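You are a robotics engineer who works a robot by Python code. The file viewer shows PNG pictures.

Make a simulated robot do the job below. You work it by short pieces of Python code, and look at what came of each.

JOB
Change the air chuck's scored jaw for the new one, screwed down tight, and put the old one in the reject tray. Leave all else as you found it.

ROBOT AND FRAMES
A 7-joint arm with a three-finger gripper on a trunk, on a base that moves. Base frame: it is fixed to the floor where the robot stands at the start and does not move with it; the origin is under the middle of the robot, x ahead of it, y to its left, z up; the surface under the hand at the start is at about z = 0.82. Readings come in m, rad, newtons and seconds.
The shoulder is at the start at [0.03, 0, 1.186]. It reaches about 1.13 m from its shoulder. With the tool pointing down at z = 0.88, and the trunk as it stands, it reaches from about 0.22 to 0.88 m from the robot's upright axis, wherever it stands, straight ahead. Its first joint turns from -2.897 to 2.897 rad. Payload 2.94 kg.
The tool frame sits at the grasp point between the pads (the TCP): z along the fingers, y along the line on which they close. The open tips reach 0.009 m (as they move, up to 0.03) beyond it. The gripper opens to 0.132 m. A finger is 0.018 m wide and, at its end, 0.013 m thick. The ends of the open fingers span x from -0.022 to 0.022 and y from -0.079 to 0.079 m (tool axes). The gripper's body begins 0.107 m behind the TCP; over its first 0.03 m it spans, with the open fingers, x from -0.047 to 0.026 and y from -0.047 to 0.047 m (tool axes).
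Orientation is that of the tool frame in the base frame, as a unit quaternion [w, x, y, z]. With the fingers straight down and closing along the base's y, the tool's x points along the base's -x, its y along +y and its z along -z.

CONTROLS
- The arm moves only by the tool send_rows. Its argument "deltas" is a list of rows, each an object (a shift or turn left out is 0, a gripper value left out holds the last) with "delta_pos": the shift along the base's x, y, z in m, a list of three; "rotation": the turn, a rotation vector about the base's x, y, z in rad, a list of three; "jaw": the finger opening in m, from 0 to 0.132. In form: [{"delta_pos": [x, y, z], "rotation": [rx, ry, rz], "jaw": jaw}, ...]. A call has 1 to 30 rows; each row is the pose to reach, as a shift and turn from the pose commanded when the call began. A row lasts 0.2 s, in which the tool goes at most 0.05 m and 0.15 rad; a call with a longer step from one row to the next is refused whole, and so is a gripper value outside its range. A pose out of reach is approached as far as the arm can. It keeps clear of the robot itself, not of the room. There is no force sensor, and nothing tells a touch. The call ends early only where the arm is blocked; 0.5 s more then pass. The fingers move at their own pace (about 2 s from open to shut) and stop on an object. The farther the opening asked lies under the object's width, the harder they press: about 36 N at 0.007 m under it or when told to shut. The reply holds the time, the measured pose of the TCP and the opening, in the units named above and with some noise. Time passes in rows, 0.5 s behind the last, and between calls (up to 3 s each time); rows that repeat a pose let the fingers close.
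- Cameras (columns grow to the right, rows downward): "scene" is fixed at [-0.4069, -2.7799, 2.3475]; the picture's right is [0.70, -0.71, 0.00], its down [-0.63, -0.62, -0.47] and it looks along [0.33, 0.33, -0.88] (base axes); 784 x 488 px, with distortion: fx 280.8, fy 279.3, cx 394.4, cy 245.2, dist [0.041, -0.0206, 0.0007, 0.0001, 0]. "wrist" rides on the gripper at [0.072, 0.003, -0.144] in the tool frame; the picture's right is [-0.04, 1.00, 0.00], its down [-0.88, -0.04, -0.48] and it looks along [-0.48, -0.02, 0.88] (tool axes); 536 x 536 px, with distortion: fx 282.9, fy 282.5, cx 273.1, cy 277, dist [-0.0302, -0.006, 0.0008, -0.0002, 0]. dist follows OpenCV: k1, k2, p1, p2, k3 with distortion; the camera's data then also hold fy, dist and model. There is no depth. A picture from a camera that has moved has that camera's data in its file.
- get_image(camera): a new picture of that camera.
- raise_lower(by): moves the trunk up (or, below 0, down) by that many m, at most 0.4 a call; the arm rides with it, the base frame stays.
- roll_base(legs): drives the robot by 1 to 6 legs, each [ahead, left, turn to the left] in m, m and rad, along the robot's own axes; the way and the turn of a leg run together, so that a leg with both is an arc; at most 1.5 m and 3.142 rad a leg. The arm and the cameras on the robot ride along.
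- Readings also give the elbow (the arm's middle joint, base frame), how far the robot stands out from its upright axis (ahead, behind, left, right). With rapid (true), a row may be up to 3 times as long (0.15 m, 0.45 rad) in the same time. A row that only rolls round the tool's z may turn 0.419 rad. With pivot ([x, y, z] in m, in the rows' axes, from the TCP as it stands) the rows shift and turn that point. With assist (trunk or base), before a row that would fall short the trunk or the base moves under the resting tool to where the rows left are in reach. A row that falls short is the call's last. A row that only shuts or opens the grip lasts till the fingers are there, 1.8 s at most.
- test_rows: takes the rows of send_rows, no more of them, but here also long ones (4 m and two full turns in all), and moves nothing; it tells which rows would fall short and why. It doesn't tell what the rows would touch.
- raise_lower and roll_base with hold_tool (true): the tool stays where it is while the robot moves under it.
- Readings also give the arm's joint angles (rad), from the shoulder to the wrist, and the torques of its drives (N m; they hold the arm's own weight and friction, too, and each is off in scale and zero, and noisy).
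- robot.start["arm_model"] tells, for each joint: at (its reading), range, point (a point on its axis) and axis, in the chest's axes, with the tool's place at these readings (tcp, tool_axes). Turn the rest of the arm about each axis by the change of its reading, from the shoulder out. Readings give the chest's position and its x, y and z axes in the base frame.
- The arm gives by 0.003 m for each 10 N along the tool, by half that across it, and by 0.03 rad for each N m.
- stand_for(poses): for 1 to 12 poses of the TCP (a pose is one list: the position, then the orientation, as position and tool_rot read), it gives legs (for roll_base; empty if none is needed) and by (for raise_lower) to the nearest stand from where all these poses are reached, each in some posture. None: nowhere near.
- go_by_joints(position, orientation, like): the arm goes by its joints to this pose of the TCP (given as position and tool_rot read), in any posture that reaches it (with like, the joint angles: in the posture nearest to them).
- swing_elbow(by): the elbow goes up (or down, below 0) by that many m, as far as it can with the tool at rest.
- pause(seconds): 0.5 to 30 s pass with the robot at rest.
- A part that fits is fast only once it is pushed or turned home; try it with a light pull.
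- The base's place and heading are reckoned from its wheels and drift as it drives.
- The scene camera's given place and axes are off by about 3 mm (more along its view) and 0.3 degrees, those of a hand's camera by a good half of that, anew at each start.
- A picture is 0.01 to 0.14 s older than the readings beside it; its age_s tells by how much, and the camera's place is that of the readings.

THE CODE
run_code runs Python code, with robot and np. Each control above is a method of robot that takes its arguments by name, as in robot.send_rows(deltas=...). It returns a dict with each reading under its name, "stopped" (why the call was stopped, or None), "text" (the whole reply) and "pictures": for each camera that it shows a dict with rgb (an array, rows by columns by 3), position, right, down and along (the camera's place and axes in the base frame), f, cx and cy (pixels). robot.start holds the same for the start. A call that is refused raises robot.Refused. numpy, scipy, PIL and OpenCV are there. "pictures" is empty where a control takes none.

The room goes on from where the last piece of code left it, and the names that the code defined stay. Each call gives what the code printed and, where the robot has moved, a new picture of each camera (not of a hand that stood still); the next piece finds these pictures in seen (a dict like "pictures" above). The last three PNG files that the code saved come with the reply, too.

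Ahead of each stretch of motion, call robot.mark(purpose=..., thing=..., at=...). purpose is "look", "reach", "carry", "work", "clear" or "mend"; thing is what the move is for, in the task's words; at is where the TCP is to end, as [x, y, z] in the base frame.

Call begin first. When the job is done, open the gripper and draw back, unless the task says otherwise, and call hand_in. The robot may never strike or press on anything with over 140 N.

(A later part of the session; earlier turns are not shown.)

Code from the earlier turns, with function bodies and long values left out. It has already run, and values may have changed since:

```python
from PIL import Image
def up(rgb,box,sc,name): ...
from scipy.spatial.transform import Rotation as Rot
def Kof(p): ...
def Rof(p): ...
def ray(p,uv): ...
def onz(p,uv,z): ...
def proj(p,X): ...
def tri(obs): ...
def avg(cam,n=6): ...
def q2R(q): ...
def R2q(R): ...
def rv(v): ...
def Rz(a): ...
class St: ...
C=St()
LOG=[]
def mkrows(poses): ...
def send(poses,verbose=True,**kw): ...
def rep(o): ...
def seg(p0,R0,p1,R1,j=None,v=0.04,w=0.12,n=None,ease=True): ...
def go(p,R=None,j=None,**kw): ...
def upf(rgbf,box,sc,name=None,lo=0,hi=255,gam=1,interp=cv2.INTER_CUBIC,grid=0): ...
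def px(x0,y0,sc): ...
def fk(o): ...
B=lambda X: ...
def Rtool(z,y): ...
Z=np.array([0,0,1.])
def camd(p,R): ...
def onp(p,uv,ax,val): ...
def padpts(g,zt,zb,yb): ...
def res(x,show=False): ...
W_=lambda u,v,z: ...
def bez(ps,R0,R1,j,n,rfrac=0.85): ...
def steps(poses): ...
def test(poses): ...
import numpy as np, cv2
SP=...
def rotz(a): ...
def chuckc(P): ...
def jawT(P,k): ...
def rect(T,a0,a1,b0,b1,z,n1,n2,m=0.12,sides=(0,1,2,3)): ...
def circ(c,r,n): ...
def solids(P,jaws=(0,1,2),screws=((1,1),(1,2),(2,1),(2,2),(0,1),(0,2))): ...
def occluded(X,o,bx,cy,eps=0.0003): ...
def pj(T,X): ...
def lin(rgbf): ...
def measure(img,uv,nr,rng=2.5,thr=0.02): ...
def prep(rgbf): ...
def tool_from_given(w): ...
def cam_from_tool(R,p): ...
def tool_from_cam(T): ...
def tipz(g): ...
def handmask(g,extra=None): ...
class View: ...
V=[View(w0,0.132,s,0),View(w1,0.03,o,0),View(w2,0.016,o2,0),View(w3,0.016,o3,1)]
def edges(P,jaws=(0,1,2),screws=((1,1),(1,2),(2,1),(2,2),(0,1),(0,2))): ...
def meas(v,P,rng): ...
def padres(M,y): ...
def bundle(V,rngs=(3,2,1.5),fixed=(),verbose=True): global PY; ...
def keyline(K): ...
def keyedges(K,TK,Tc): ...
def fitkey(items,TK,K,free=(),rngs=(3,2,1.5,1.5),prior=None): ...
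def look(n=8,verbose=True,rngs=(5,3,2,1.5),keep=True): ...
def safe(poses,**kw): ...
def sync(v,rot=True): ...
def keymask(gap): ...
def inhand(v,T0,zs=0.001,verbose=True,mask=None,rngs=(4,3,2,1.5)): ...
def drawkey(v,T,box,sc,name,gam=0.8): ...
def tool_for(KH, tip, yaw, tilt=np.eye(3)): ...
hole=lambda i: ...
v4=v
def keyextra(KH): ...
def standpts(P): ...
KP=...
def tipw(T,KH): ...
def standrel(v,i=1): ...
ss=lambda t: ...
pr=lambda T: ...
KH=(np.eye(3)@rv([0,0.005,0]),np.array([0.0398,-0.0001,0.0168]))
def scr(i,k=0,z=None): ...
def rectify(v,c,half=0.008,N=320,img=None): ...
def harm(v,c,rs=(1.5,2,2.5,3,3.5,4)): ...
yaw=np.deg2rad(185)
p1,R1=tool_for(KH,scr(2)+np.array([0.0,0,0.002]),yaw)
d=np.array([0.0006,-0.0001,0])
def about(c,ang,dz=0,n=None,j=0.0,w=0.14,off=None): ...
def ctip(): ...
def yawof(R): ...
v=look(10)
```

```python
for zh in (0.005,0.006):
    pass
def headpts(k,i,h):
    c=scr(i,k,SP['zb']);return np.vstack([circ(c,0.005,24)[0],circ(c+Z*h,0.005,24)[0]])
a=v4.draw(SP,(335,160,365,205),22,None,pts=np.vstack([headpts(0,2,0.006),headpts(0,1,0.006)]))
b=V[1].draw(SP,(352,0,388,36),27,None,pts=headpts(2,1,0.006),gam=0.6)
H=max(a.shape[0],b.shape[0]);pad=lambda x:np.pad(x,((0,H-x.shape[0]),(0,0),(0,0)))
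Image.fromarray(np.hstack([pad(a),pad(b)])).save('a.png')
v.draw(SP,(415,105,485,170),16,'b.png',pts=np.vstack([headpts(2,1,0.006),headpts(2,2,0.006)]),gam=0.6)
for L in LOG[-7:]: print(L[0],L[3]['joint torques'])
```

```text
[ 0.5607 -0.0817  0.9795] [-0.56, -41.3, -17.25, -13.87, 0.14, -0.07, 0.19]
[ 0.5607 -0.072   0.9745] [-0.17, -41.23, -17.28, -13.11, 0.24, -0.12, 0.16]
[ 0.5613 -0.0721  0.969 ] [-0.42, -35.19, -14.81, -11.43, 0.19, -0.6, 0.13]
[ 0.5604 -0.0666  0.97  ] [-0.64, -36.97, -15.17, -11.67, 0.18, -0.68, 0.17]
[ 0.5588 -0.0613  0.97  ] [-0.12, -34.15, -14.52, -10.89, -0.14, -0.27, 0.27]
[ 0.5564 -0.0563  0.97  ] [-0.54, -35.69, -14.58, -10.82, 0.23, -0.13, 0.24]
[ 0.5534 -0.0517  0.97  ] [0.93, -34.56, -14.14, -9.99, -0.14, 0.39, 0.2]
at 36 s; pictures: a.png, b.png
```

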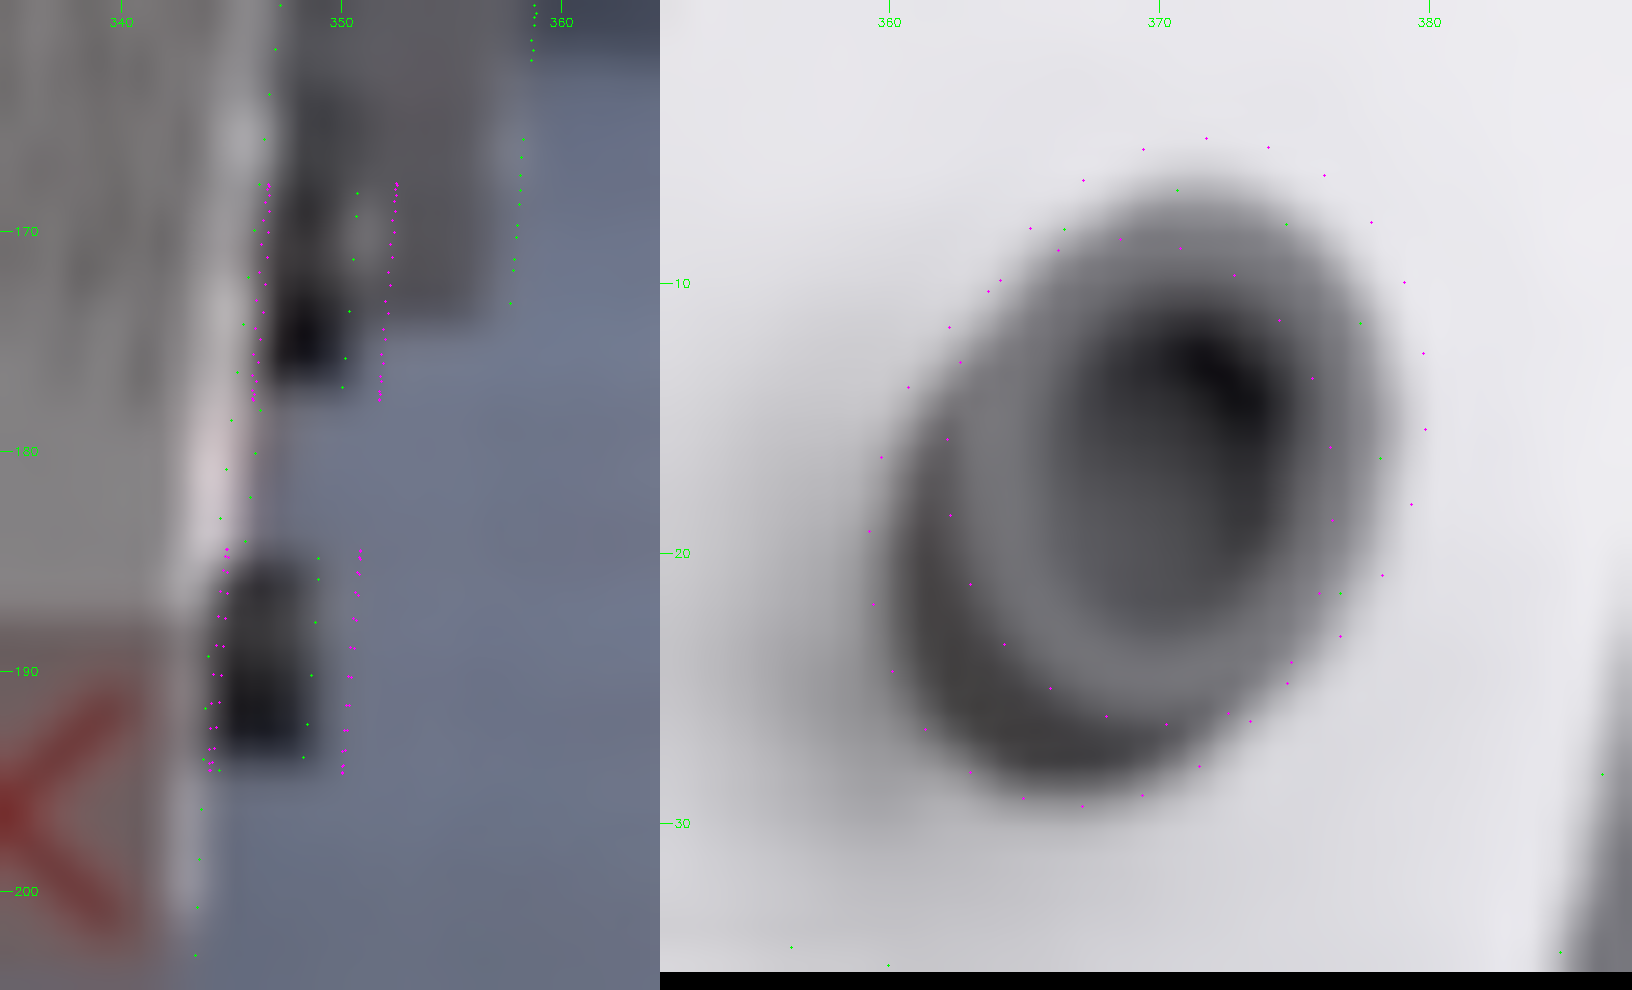

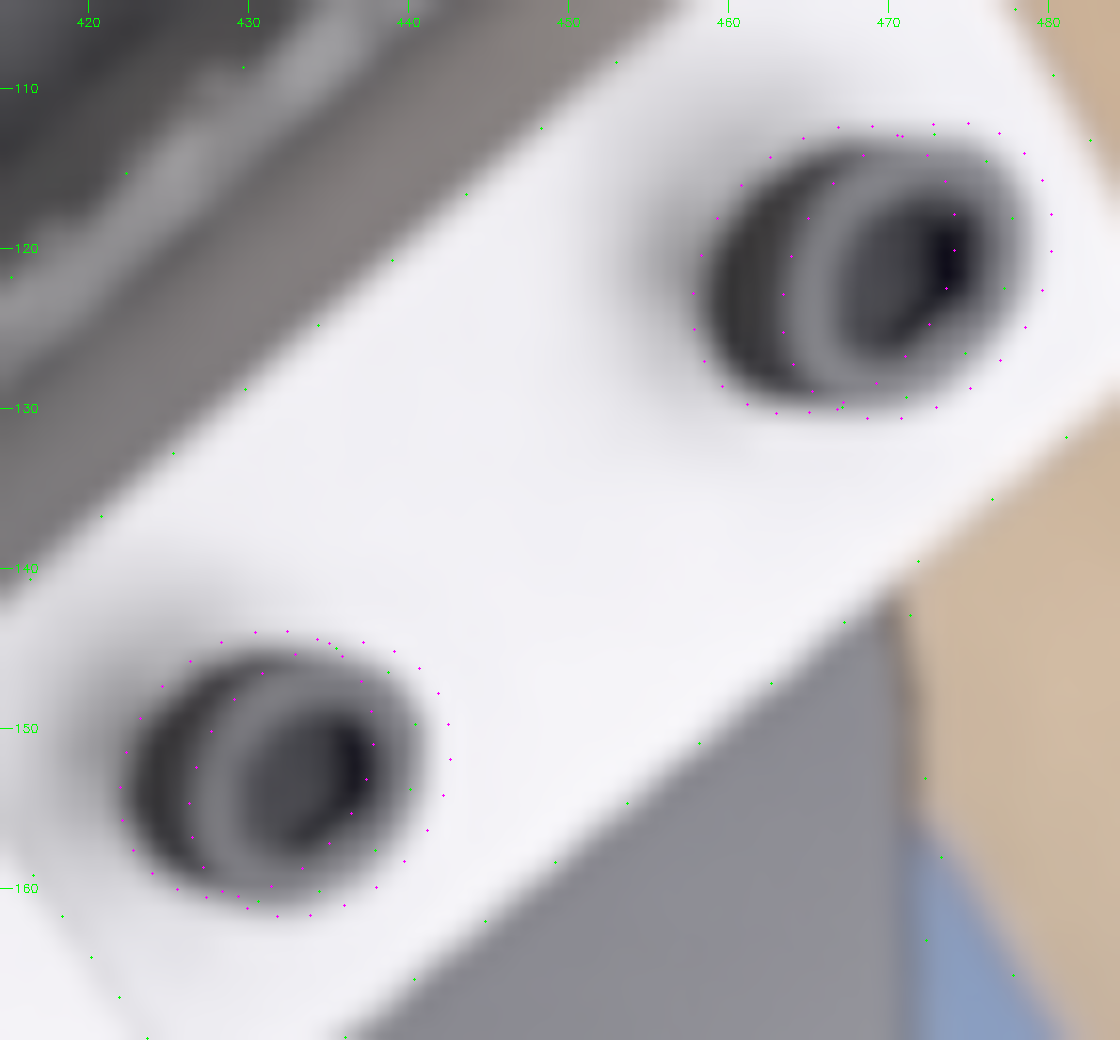

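```python
SP['zh']=0.9235
KH=(KH[0],KH[1]+np.array([-0.00025,-0.0001,0]))
e=tipw(v.T,KH)-scr(2); print(e*1e3)
def dither(ang,n,r=0.0005,off=(0,0,0),ph=0,cyc=1):
    ps=about(ctip(),ang,n=n);out=[]
    for i,(p,R,j) in enumerate(ps):
        a=ph+2*np.pi*cyc*(i+1)/n; d=r*np.array([np.cos(a),np.sin(a),0]) if i<n-1 else 0
        out.append((p+np.array(off)+d,R,j))
    return out
for k in range(3):
    o=safe(dither(np.deg2rad(10),5,0.0005,off=(-e[0],-e[1],0.0008) if k==0 else (0,0,0),ph=k))
    v=look(6); t_=(tipw(v.T,KH)-scr(2))*1e3
    print('yaw',yawof(v.tool[0]),'tip-scr',t_)
    if t_[2]<-1.0: break
drawkey(v,KH,(240,140,320,210),12,'a.png')
```

```text
[ 0.5998 -0.1212 -0.2971]
t 37.0 pos [ 0.5478 -0.0445  0.9735] err mm [-0.4  2.   2.7] rot mrad [-5. -4. -6.] gap 0.0049 
   q [0.075, 0.293, 0.602, 1.433, 0.0, 0.803, -0.894] tq [-0.94, -37.0, -16.0, -12.01, -0.01, 0.02, 0.22]
fit (262, 0.181) tool-cmd mm [-0.   0.5  1.9] mrad [-4. -1. -6.] | tool-given [ 0.5 -0.6  0.9] [ 1. -1.  2.]
yaw 226.6541801037375 tip-scr [ 0.1186  0.5507 -0.5548]
t 38.5 pos [ 0.5425 -0.0398  0.9712] err mm [-0.2  2.4  0.4] rot mrad [ 2. -5.  2.] gap 0.0049 
   q [0.072, 0.279, 0.607, 1.45, 0.01, 0.794, -1.079] tq [-0.91, -38.69, -17.25, -13.12, 0.12, 0.05, 0.15]
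fit (228, 0.188) tool-cmd mm [-0.2  0.4  0.6] mrad [ 3. -2.  2.] | tool-given [-1.3  0.1 -0.1] [-1. -1.  3.]
yaw 237.10024761561107 tip-scr [ 0.2513  0.5945 -2.0366]
at 38 s; pictures: scene, wrist, a.png
```

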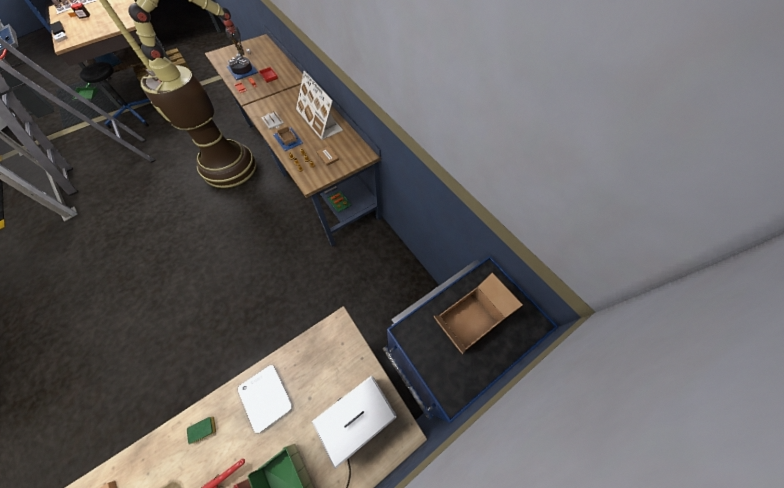

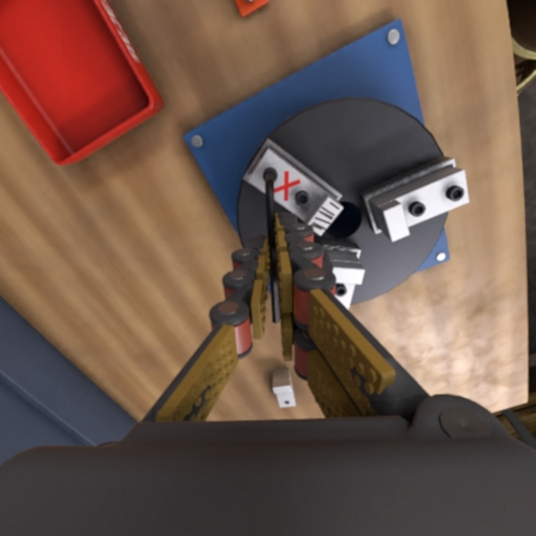

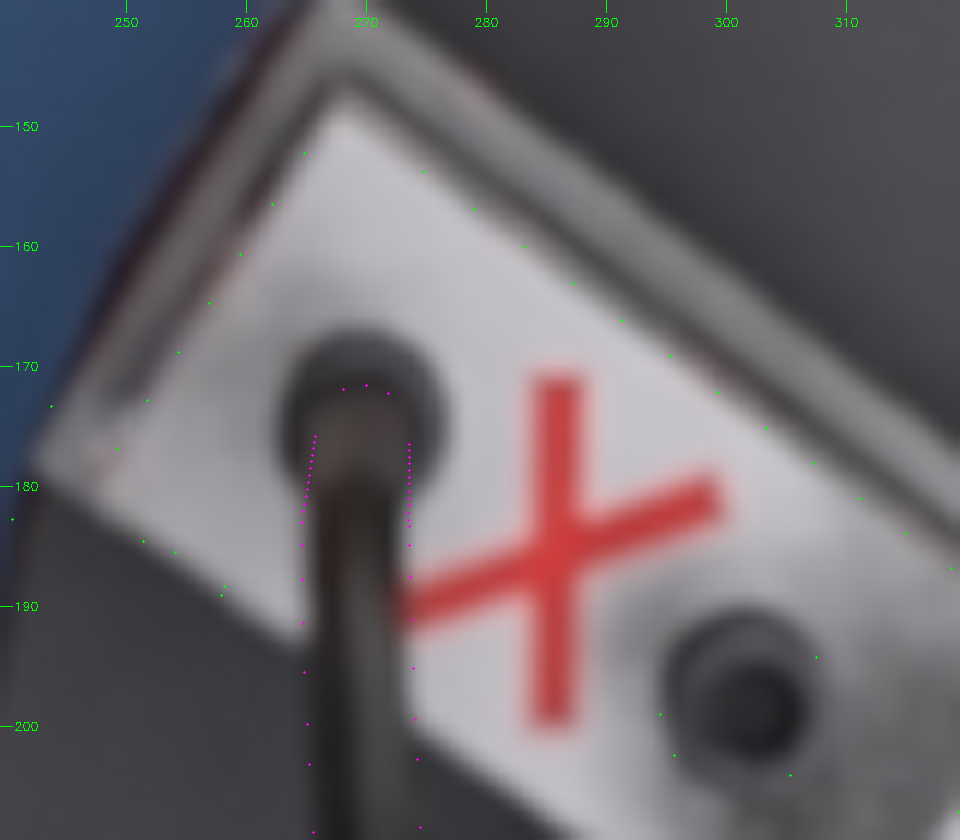

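```python
KH=(KH[0],KH[1]+np.array([0.00055,0.0,0]))
safe(about(ctip(),np.deg2rad(6),dz=-0.0035,n=2))
v=look(6); print('yaw',yawof(v.tool[0]),'tip-scr',(tipw(v.T,KH)-scr(2))*1e3,'cmd tip',(ctip()-scr(2))*1e3)
drawkey(v,KH,(240,140,320,210),12,'a.png')
```

```text
t 39.2 pos [ 0.5406 -0.0388  0.9699] err mm [1.5 1.4 2.6] rot mrad [-1. -3. -1.] gap 0.0049 
   q [0.068, 0.276, 0.611, 1.456, 0.007, 0.791, -1.175] tq [0.27, -35.55, -15.92, -12.36, -0.57, 0.03, 0.12]
fit (213, 0.156) tool-cmd mm [0.3 0.4 2.8] mrad [-1.  1. -0.] | tool-given [-0.6 -0.1 -0.6] [-0. -0.  2.]
yaw 242.9840049656998 tip-scr [ 0.1609  0.0279 -3.1572] cmd tip [-0.0395 -0.3695 -6.0095]
at 39 s; pictures: scene, wrist, a.png
```

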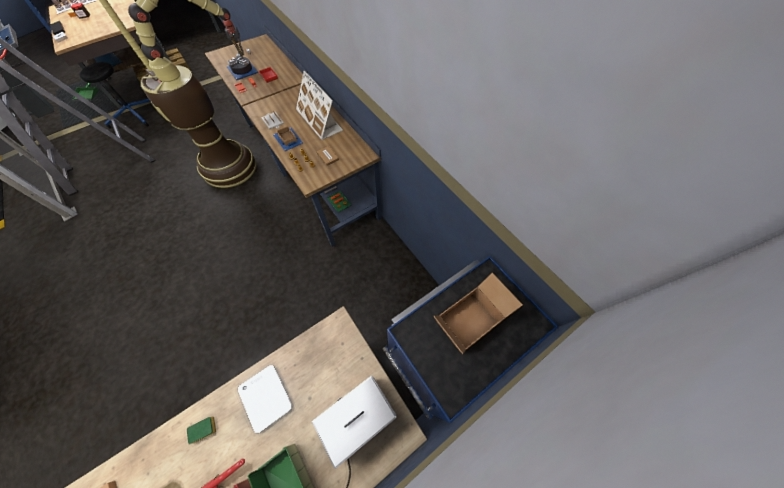

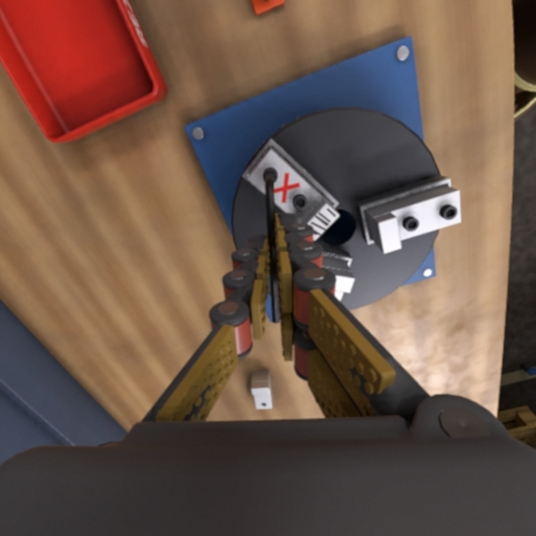

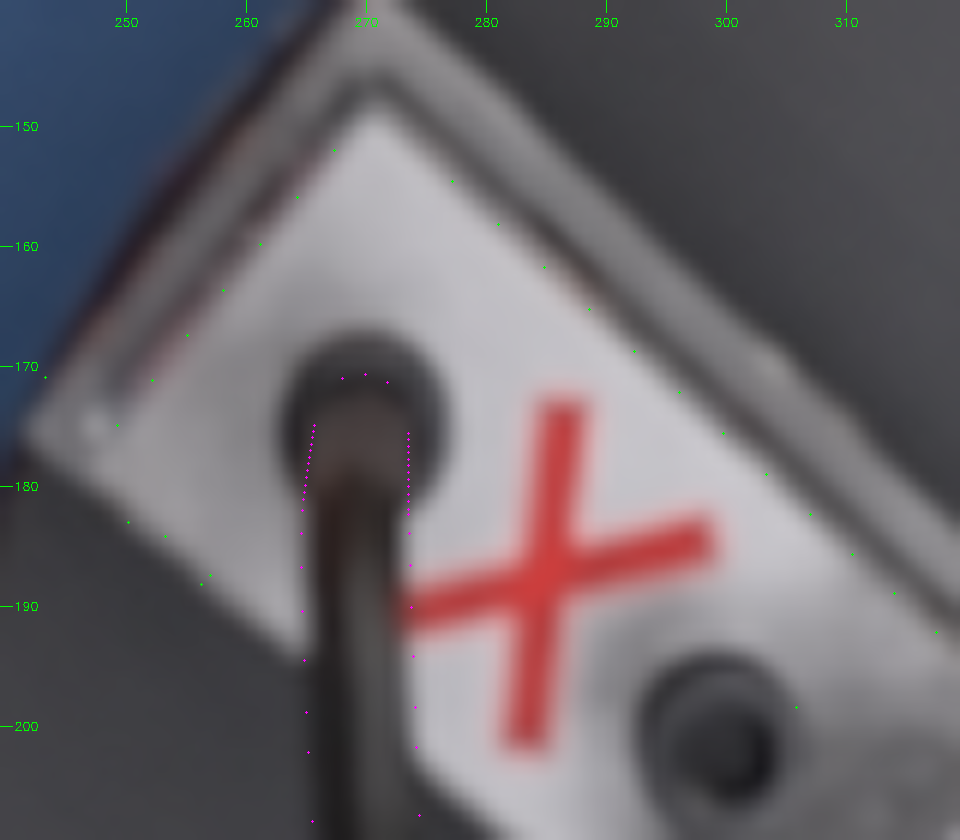

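```python
AX=ctip().copy()
for k,da in enumerate((14,5,5)):
    o=safe(about(AX,np.deg2rad(da),dz=0.0005 if k==0 else 0))
    if abs(o['joint torques'][6]-0.17)>0.9 or o['finger_gap']>0.0065: break
v=look(6); print('yaw',yawof(v.tool[0]),yawof(C.R),'tip-scr',(tipw(v.T,KH)-scr(2))*1e3,'cmd tip',(ctip()-scr(2))*1e3)
drawkey(v,KH,(240,150,310,330),6,'a.png')
```

```text
t 39.9 pos [ 0.5309 -0.0361  0.9707] err mm [1.  0.8 2.9] rot mrad [  4. -10.  -1.] gap 0.0049 
   q [0.066, 0.25, 0.623, 1.485, 0.014, 0.77, -1.424] tq [1.35, -33.83, -15.12, -11.32, -0.72, 0.35, 0.17]
t 40.5 pos [ 0.5263 -0.0348  0.9705] err mm [-0.2  1.5  2.7] rot mrad [ 2. -7. -0.] gap 0.0049 
   q [0.065, 0.243, 0.625, 1.494, 0.012, 0.768, -1.506] tq [0.18, -34.26, -15.36, -11.48, -0.48, 0.13, 0.21]
t 41.0 pos [ 0.5239 -0.0355  0.9701] err mm [0.9 0.4 2.3] rot mrad [  0. -11.   4.] gap 0.0049 
   q [0.065, 0.232, 0.63, 1.504, 0.012, 0.761, -1.599] tq [0.7, -33.94, -15.39, -11.32, -0.69, 0.47, 0.19]
fit (162, 0.177) tool-cmd mm [-0.3  0.1  2.6] mrad [ 5. -9.  2.] | tool-given [-0.4 -1.1  0.8] [ 4. -1.  0.]
yaw 267.107101193521 266.99999999999994 tip-scr [ 0.1919 -0.07   -3.0755] cmd tip [-0.0395 -0.3695 -5.5095]
at 41 s; pictures: scene, wrist, a.png
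```

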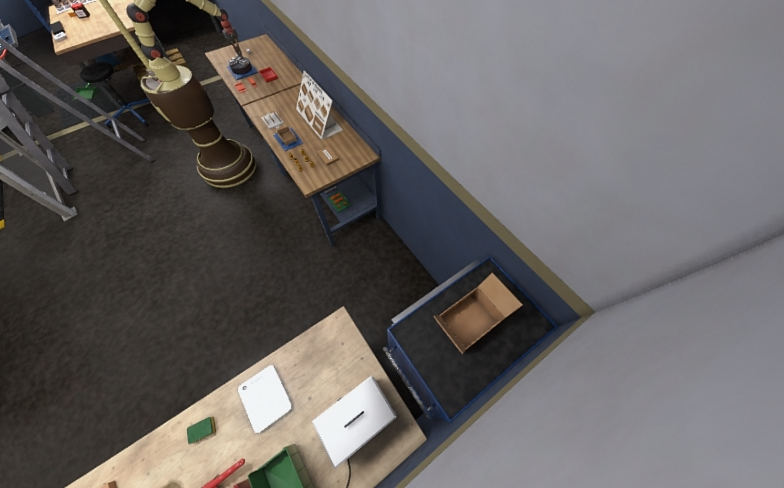

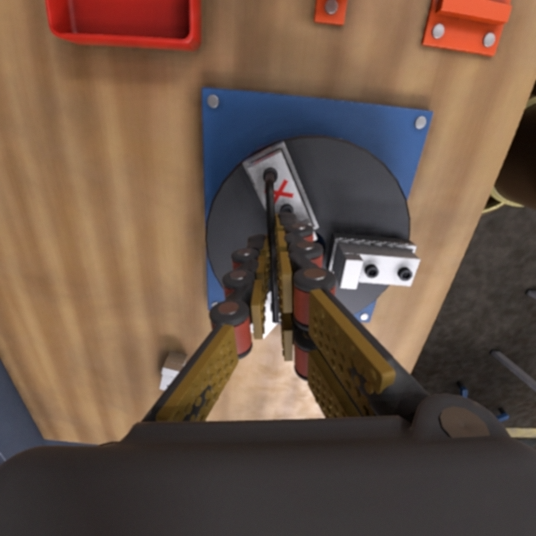

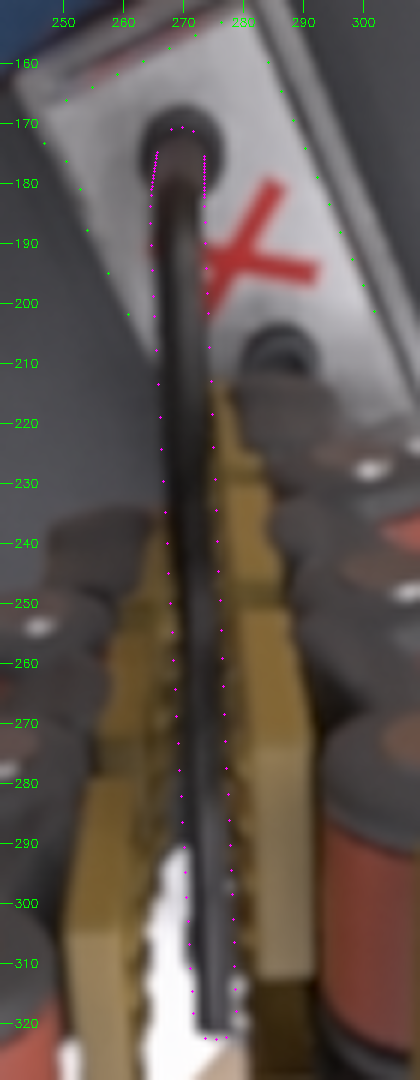

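```python
for k,da in enumerate((5,6,7,8)):
    o=safe(about(AX,np.deg2rad(da)))
    if abs(o['joint torques'][6]-0.17)>0.5 or o['finger_gap']>0.006: break
v=look(6); print('yaw',yawof(v.tool[0]),yawof(C.R),'tip-scr',(tipw(v.T,KH)-scr(2))*1e3,'cmd tip',(ctip()-scr(2))*1e3)
drawkey(v,KH,(240,150,310,330),6,'a.png')
```

```text
t 41.5 pos [ 0.52   -0.0338  0.9699] err mm [0.5 2.1 2.1] rot mrad [  5. -10.  -1.] gap 0.0049 
   q [0.068, 0.225, 0.632, 1.513, 0.017, 0.757, -1.688] tq [0.85, -33.44, -15.01, -10.84, -0.41, 0.57, 0.2]
t 42.1 pos [ 0.5147 -0.0341  0.9698] err mm [-0.6  2.2  2. ] rot mrad [-2. -6.  0.] gap 0.0049 
   q [0.065, 0.218, 0.635, 1.522, 0.007, 0.756, -1.785] tq [0.74, -33.26, -15.1, -11.29, -0.51, 0.12, 0.24]
t 42.8 pos [ 0.5115 -0.0352  0.9712] err mm [1.  2.1 3.4] rot mrad [2. 1. 2.] gap 0.0049 
   q [0.068, 0.215, 0.635, 1.527, 0.01, 0.763, -1.913] tq [0.61, -34.08, -15.03, -10.73, -0.6, -0.43, 0.18]
t 43.4 pos [ 0.504  -0.0385  0.9693] err mm [-1.3  0.7  1.5] rot mrad [ 3. -9.  2.] gap 0.0049 
   q [0.072, 0.197, 0.644, 1.546, 0.012, 0.745, -2.056] tq [-0.34, -33.3, -14.74, -11.29, -0.34, -0.17, 0.19]
fit (199, 0.196) tool-cmd mm [-0.2  0.3  2. ] mrad [ 3. -8. -0.] | tool-given [-1.4 -1.  -0.2] [ 2. -1.  2.]
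yaw 292.98458587129005 292.99999999999994 tip-scr [ 0.1354  0.0182 -3.4633] cmd tip [-0.0395 -0.3695 -5.5095]
at 43 s; pictures: scene, wrist, a.png
```

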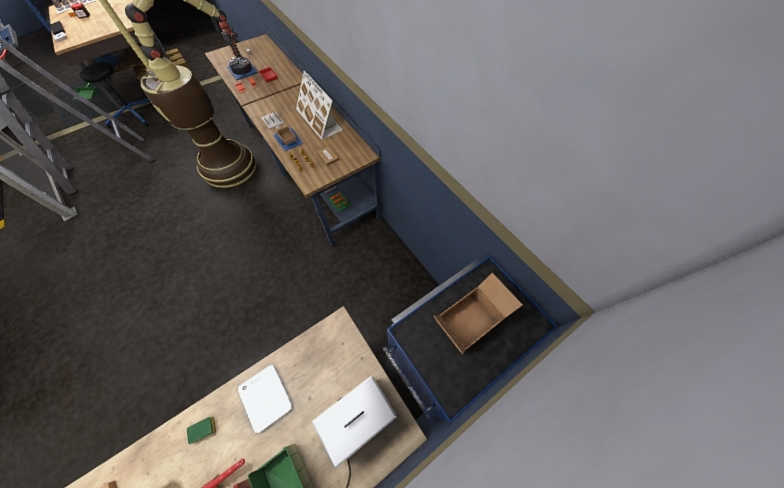

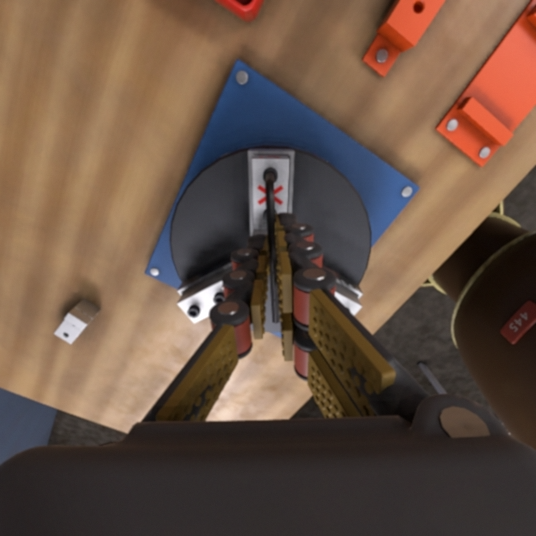

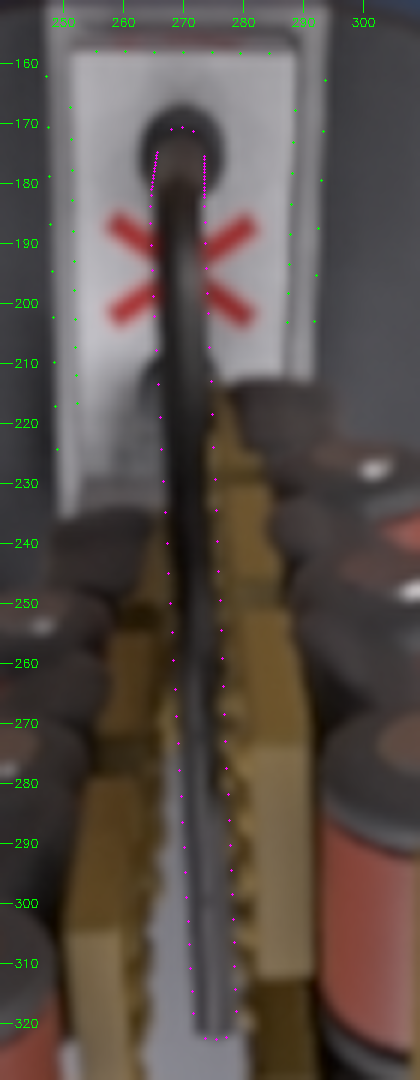

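```python
safe(about(AX,np.deg2rad(47),dz=0.0005,n=6))
v=look(6); print('yaw',yawof(v.tool[0]),yawof(C.R),'tip-scr',(tipw(v.T,KH)-scr(2))*1e3,'cmd tip',(ctip()-scr(2))*1e3)
def swing(tipA,yawA,tipB,yawB,n,lift=0.0,j=0.0,ease=True):
    out=[]
    for i in range(1,n+1):
        t=i/n; u=ss(t) if ease else t
        p,R=tool_for(KH,np.array(tipA)*(1-u)+np.array(tipB)*u+Z*lift*np.sin(np.pi*t),np.deg2rad(yawA+(yawB-yawA)*u)); out.append((p,R,j))
    return out
tA=ctip()+Z*0.009
ps=[(C.p+Z*0.005,C.R,0.0),(C.p+Z*0.009,C.R,0.0)]
yB=190
off=Rz(np.deg2rad(yB))@np.array([-0.003,0.008,0])
ps+=swing(tA,340,tA+off,yB,10)
print(steps(ps))
safe(ps,rapid=True)
v=look(20)
c=scr(2);harm(v,c)
a=rectify(v,c,N=500);Image.fromarray((np.clip((a-10)/70,0,1)*255).astype(np.uint8)).save('b.png')
drawkey(v,KH,(240,130,330,210),11,'a.png')
```

```text
t 45.0 pos [ 0.485  -0.0622  0.971 ] err mm [1.6 0.2 2.7] rot mrad [ 1. -3.  1.] gap 0.0049 
   q [0.117, 0.159, 0.656, 1.592, 0.005, 0.733, -2.918] tq [-0.59, -31.1, -15.14, -11.12, -0.02, 0.32, 0.21]
fit (382, 0.228) tool-cmd mm [-0.3  0.1  1.8] mrad [ 1. -7.  3.] | tool-given [-0.4  0.2  0.4] [ 1. -5.  1.]
yaw 340.15250475463006 339.99999999999994 tip-scr [ 0.0236 -0.0551 -2.9652] cmd tip [-0.0395 -0.3695 -5.0095]
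(np.float64(0.016346482949930314), np.float64(0.3874630939427412))
t 47.9 pos [ 0.5651 -0.0751  0.9758] err mm [ 0.3  1.  -1.5] rot mrad [-4. -1. -0.] gap 0.0049 
   q [0.12, 0.339, 0.569, 1.389, -0.003, 0.833, -0.295] tq [-1.13, -42.03, -17.37, -13.14, 0.01, -0.08, 0.18]
fit (388, 0.173) tool-cmd mm [ 0.2 -0.3 -0.9] mrad [-3. -0. -0.] | tool-given [-0.9 -1.5  0.6] [0. 0. 2.]
r1.5 m23 h4-7 [0.16 0.17 0.07 0.05] corner(dark) 19
r2.0 m25 h4-7 [0.68 0.61 0.16 0.11] corner(dark) 36
r2.5 m31 h4-7 [1.33 1.08 0.4  0.21] corner(dark) 38
r3.0 m40 h4-7 [1.75 1.33 0.51 0.3 ] corner(dark) 38
r3.5 m46 h4-7 [2.1  1.25 0.06 0.53] corner(dark) 35
r4.0 m55 h4-7 [1.96 0.33 0.73 0.56] corner(dark) 7
at 48 s; pictures: scene, wrist, b.png, a.png
```

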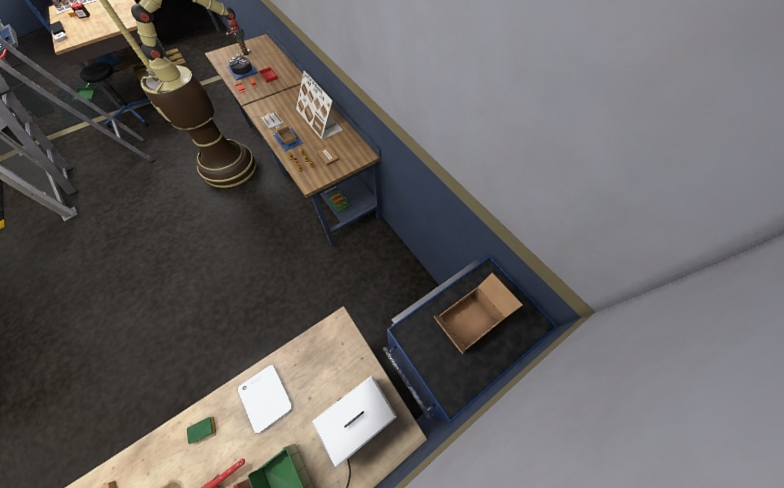

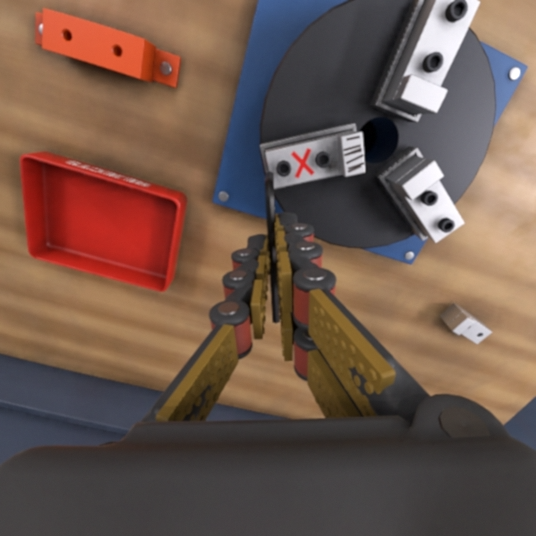

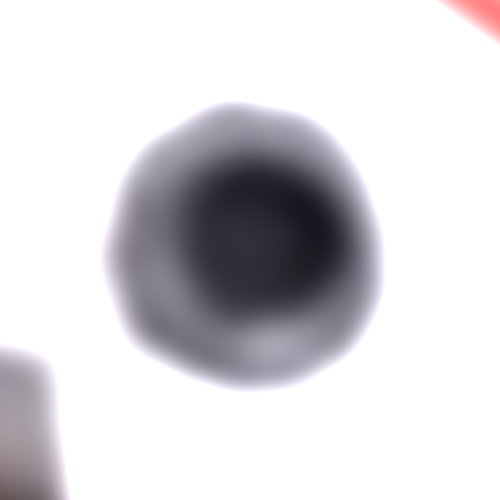

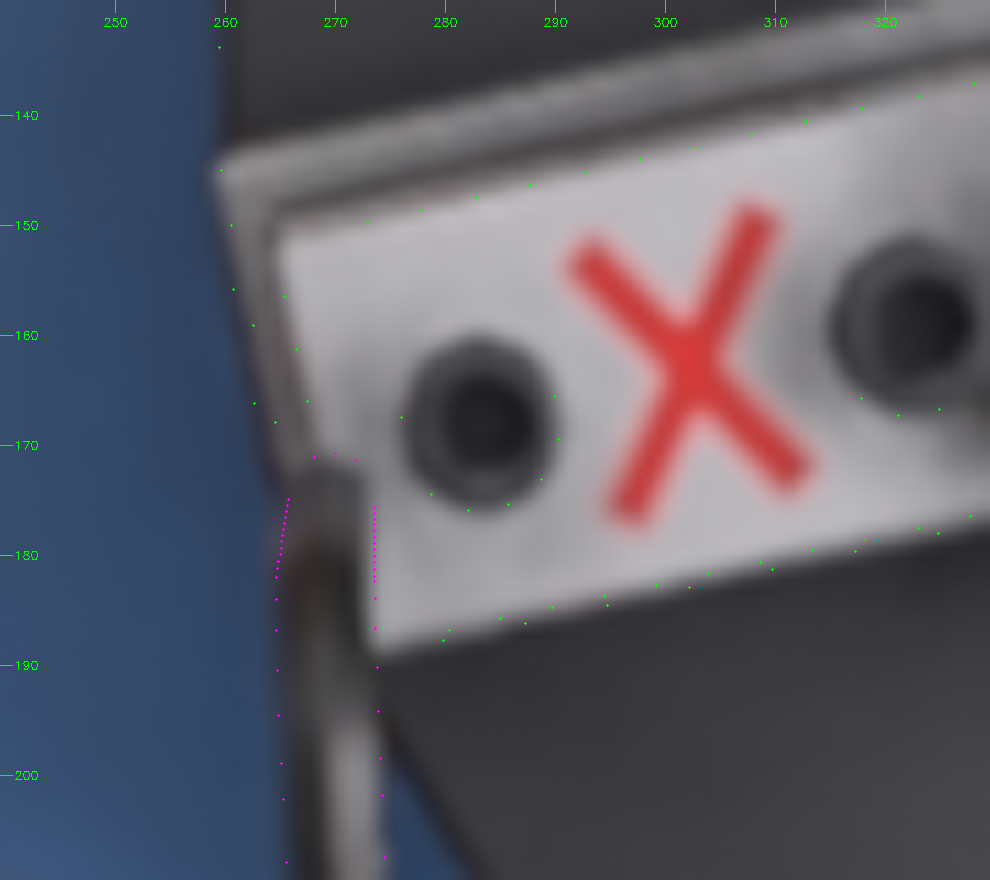

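```python
S2=scr(2); cz=0.0003    # rise of the head so far
cmdoff=np.array([0.0,-0.0003,0.0])
tB=S2+cmdoff+Z*(cz+0.002)
ps=swing(ctip(),yB,tB,37,10,lift=0.001)
safe(ps,rapid=True)
v=look(8); print('yaw',yawof(v.tool[0]),'tip-scr',(tipw(v.T,KH)-S2)*1e3,'cmd tip',(ctip()-S2)*1e3)
drawkey(v,KH,(230,145,310,215),12,'a.png')
```

```text
t 50.3 pos [ 0.4887 -0.0991  0.9757] err mm [-0.6  1.   0. ] rot mrad [1. 8. 2.] gap 0.0049 
   q [0.182, 0.185, 0.63, 1.571, -0.003, 0.761, 2.314] tq [-0.07, -35.65, -16.57, -12.82, 0.16, 0.11, 0.17]
fit (316, 0.2) tool-cmd mm [-0.6 -0.2  0.5] mrad [2. 4. 2.] | tool-given [-1.  -0.8  0.6] [2. 0. 3.]
yaw 37.10518943638148 tip-scr [-0.8682 -0.3281  2.7486] cmd tip [ 0.  -0.3  2.3]
at 50 s; pictures: scene, wrist, a.png
```

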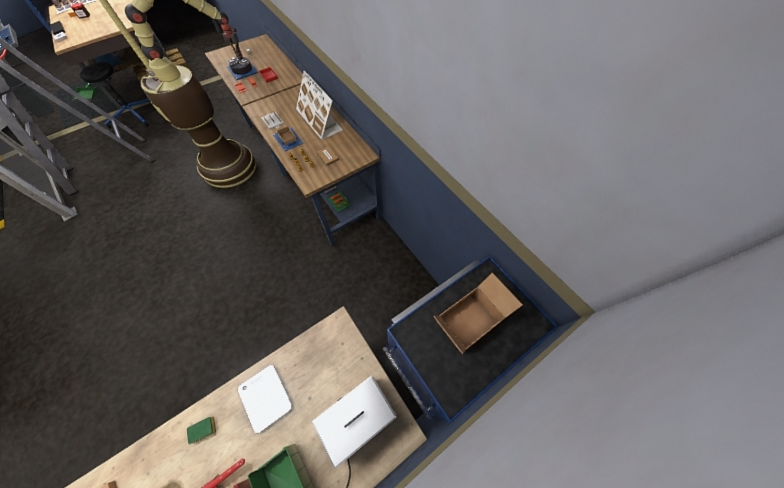

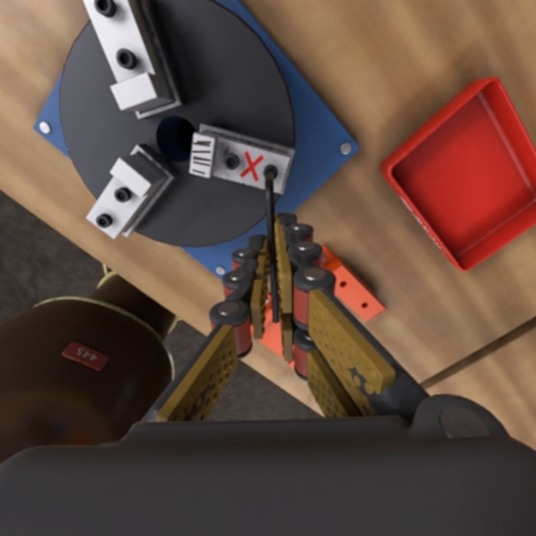

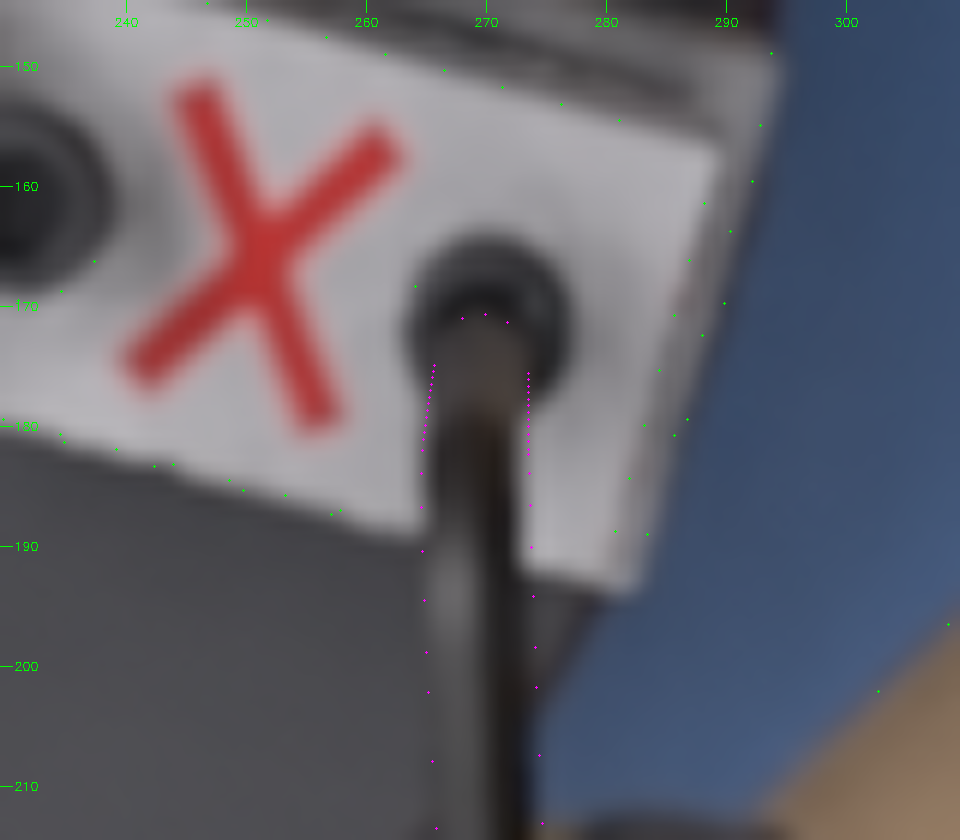

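```python
d=np.array([0.0008,0.00027,0]); cmdoff=cmdoff+d
safe([(C.p+d-Z*0.001,C.R,0.0),(C.p+d-Z*0.004,C.R,0.0),(C.p+d-Z*0.0067,C.R,0.0)])
v=look(6); print('yaw',yawof(v.tool[0]),'tip-scr',(tipw(v.T,KH)-S2)*1e3,'cmd tip',(ctip()-S2)*1e3)
drawkey(v,KH,(230,145,310,215),12,'a.png')
```

```text
t 51.1 pos [ 0.4902 -0.0982  0.9709] err mm [0.1 1.6 1.9] rot mrad [3. 2. 2.] gap 0.0049 
   q [0.182, 0.192, 0.634, 1.567, -0.002, 0.75, 2.313] tq [-1.11, -34.2, -15.1, -11.4, 0.26, -0.25, 0.17]
fit (314, 0.194) tool-cmd mm [-0.2 -0.2  1.9] mrad [4. 2. 4.] | tool-given [-0.3 -0.1  0.1] [3. 0. 3.]
yaw 37.20540513899229 tip-scr [ 0.4183  0.0901 -2.4374] cmd tip [ 0.8  -0.03 -4.4 ]
at 51 s; pictures: scene, wrist, a.png
```

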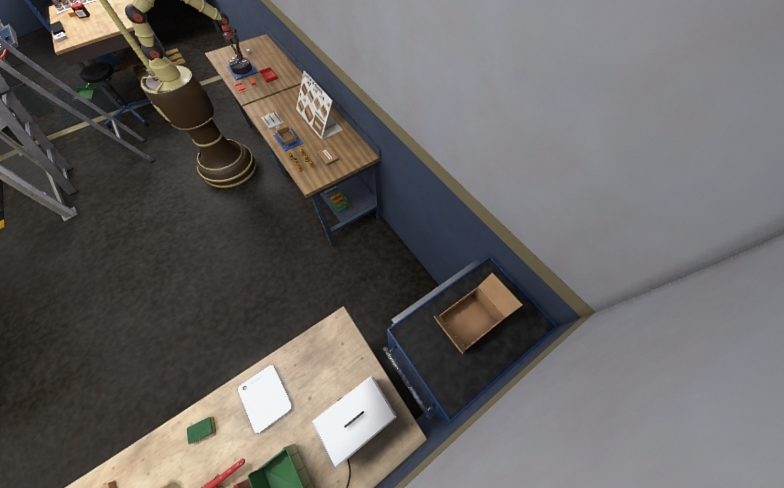

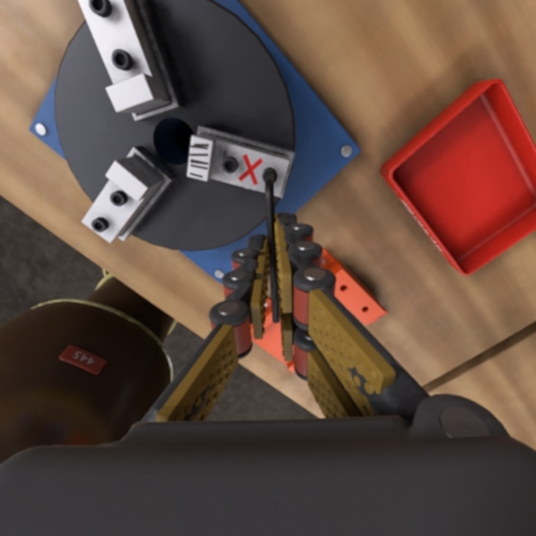

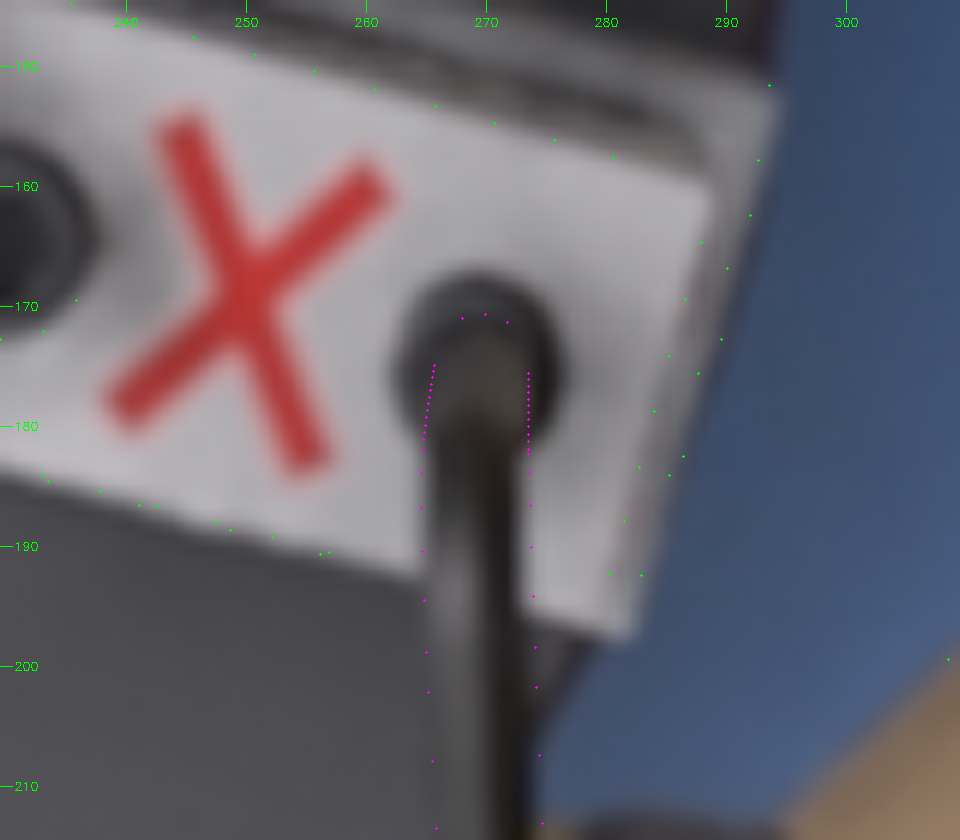

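```python
def trap(n,r=3):
    w=np.ones(n)
    for i in range(r): w[i]=w[-1-i]=(i+1)/(r+1)
    return np.cumsum(w)/w.sum()
def stroke(tipA,yawA,tipB,yawB,n,r=3,tipM=None):
    out=[]
    for u in trap(n,r):
        t=np.array(tipA)*(1-u)+np.array(tipB)*u
        if tipM is not None: t=t+np.array(tipM)*np.sin(np.pi*u)
        p,R=tool_for(KH,t,np.deg2rad(yawA+(yawB-yawA)*u)); out.append((p,R,0.0))
    return out
tA=ctip(); tB=S2+np.array([0.0,-0.0003,0]); tB[2]=tA[2]+0.0012
ps=stroke(tA,37,tB,340,26);print(steps(ps))
safe(ps,rapid=True)
v=look(6); print('yaw',yawof(v.tool[0]),'tip-scr',(tipw(v.T,KH)-S2)*1e3,'cmd tip',(ctip()-S2)*1e3)
drawkey(v,KH,(230,145,310,215),12,'a.png')
```

```text
(np.float64(0.009217402462930398), np.float64(0.22992815798012353))
Traceback (most recent call last):
  File "code46", line 15, in <module>
    safe(ps,rapid=True)
    ~~~~^^^^^^^^^^^^^^^
  File "code20", line 17, in safe
    if t!='every row is in reach': raise RuntimeError(t)
                                   ^^^^^^^^^^^^^^^^^^^^^
RuntimeError: would fall short: row 16, 17, 18, 19, 20, 21, 22, 23, 24, 25, 26 (row 16: joint 7 at its end (1 is at the shoulder); short by 0.004 m and 2.356 rad; another posture of the arm reaches the last pose; with assist the robot looks for a place from which the rows are in reach)
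at 51 s; pictures: scene, wrist
```

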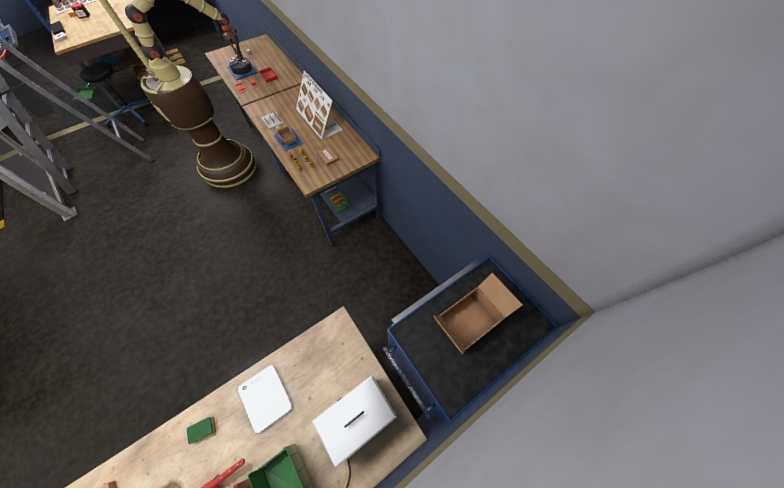

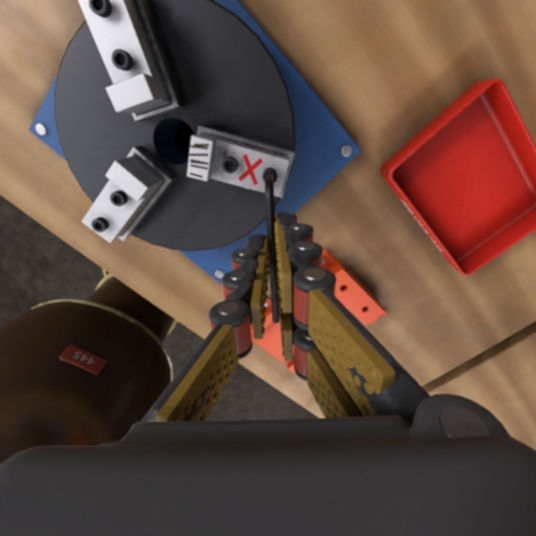

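```python
def mkrows(poses):
    rows=[];prev=np.zeros(3)
    for p,R,j in poses:
        a=Rot.from_matrix(R@C.R.T).as_rotvec();n=np.linalg.norm(a)
        if n>1e-9:
            b=a-a/n*2*np.pi
            if np.linalg.norm(b-prev)<np.linalg.norm(a-prev): a=b
        prev=a
        d={'delta_pos':[float(x) for x in (np.array(p)-C.p)],'rotation':[float(x) for x in a]}
        if j is not None: d['jaw']=float(j)
        rows.append(d)
    return rows
safe(ps,rapid=True)
v=look(6); print('yaw',yawof(v.tool[0]),'tip-scr',(tipw(v.T,KH)-S2)*1e3,'cmd tip',(ctip()-S2)*1e3)
drawkey(v,KH,(230,145,310,215),12,'a.png')
```

```text
t 56.8 pos [ 0.4827 -0.0623  0.9709] err mm [-0.8  0.1  0.7] rot mrad [ 9. -4. 12.] gap 0.0049 
   q [0.124, 0.166, 0.637, 1.609, 0.017, 0.728, -2.941] tq [0.25, -30.7, -14.42, -10.36, -0.51, 0.51, 0.39]
fit (381, 0.21) tool-cmd mm [-0.9 -0.8  0.6] mrad [  6. -10.  10.] | tool-given [-0.2 -0.8 -0.8] [-1. -6.  2.]
yaw 340.5724754906032 tip-scr [-0.2615 -0.3902 -2.2715] cmd tip [ 0.  -0.3 -3.2]
at 57 s; pictures: scene, wrist, a.png
```

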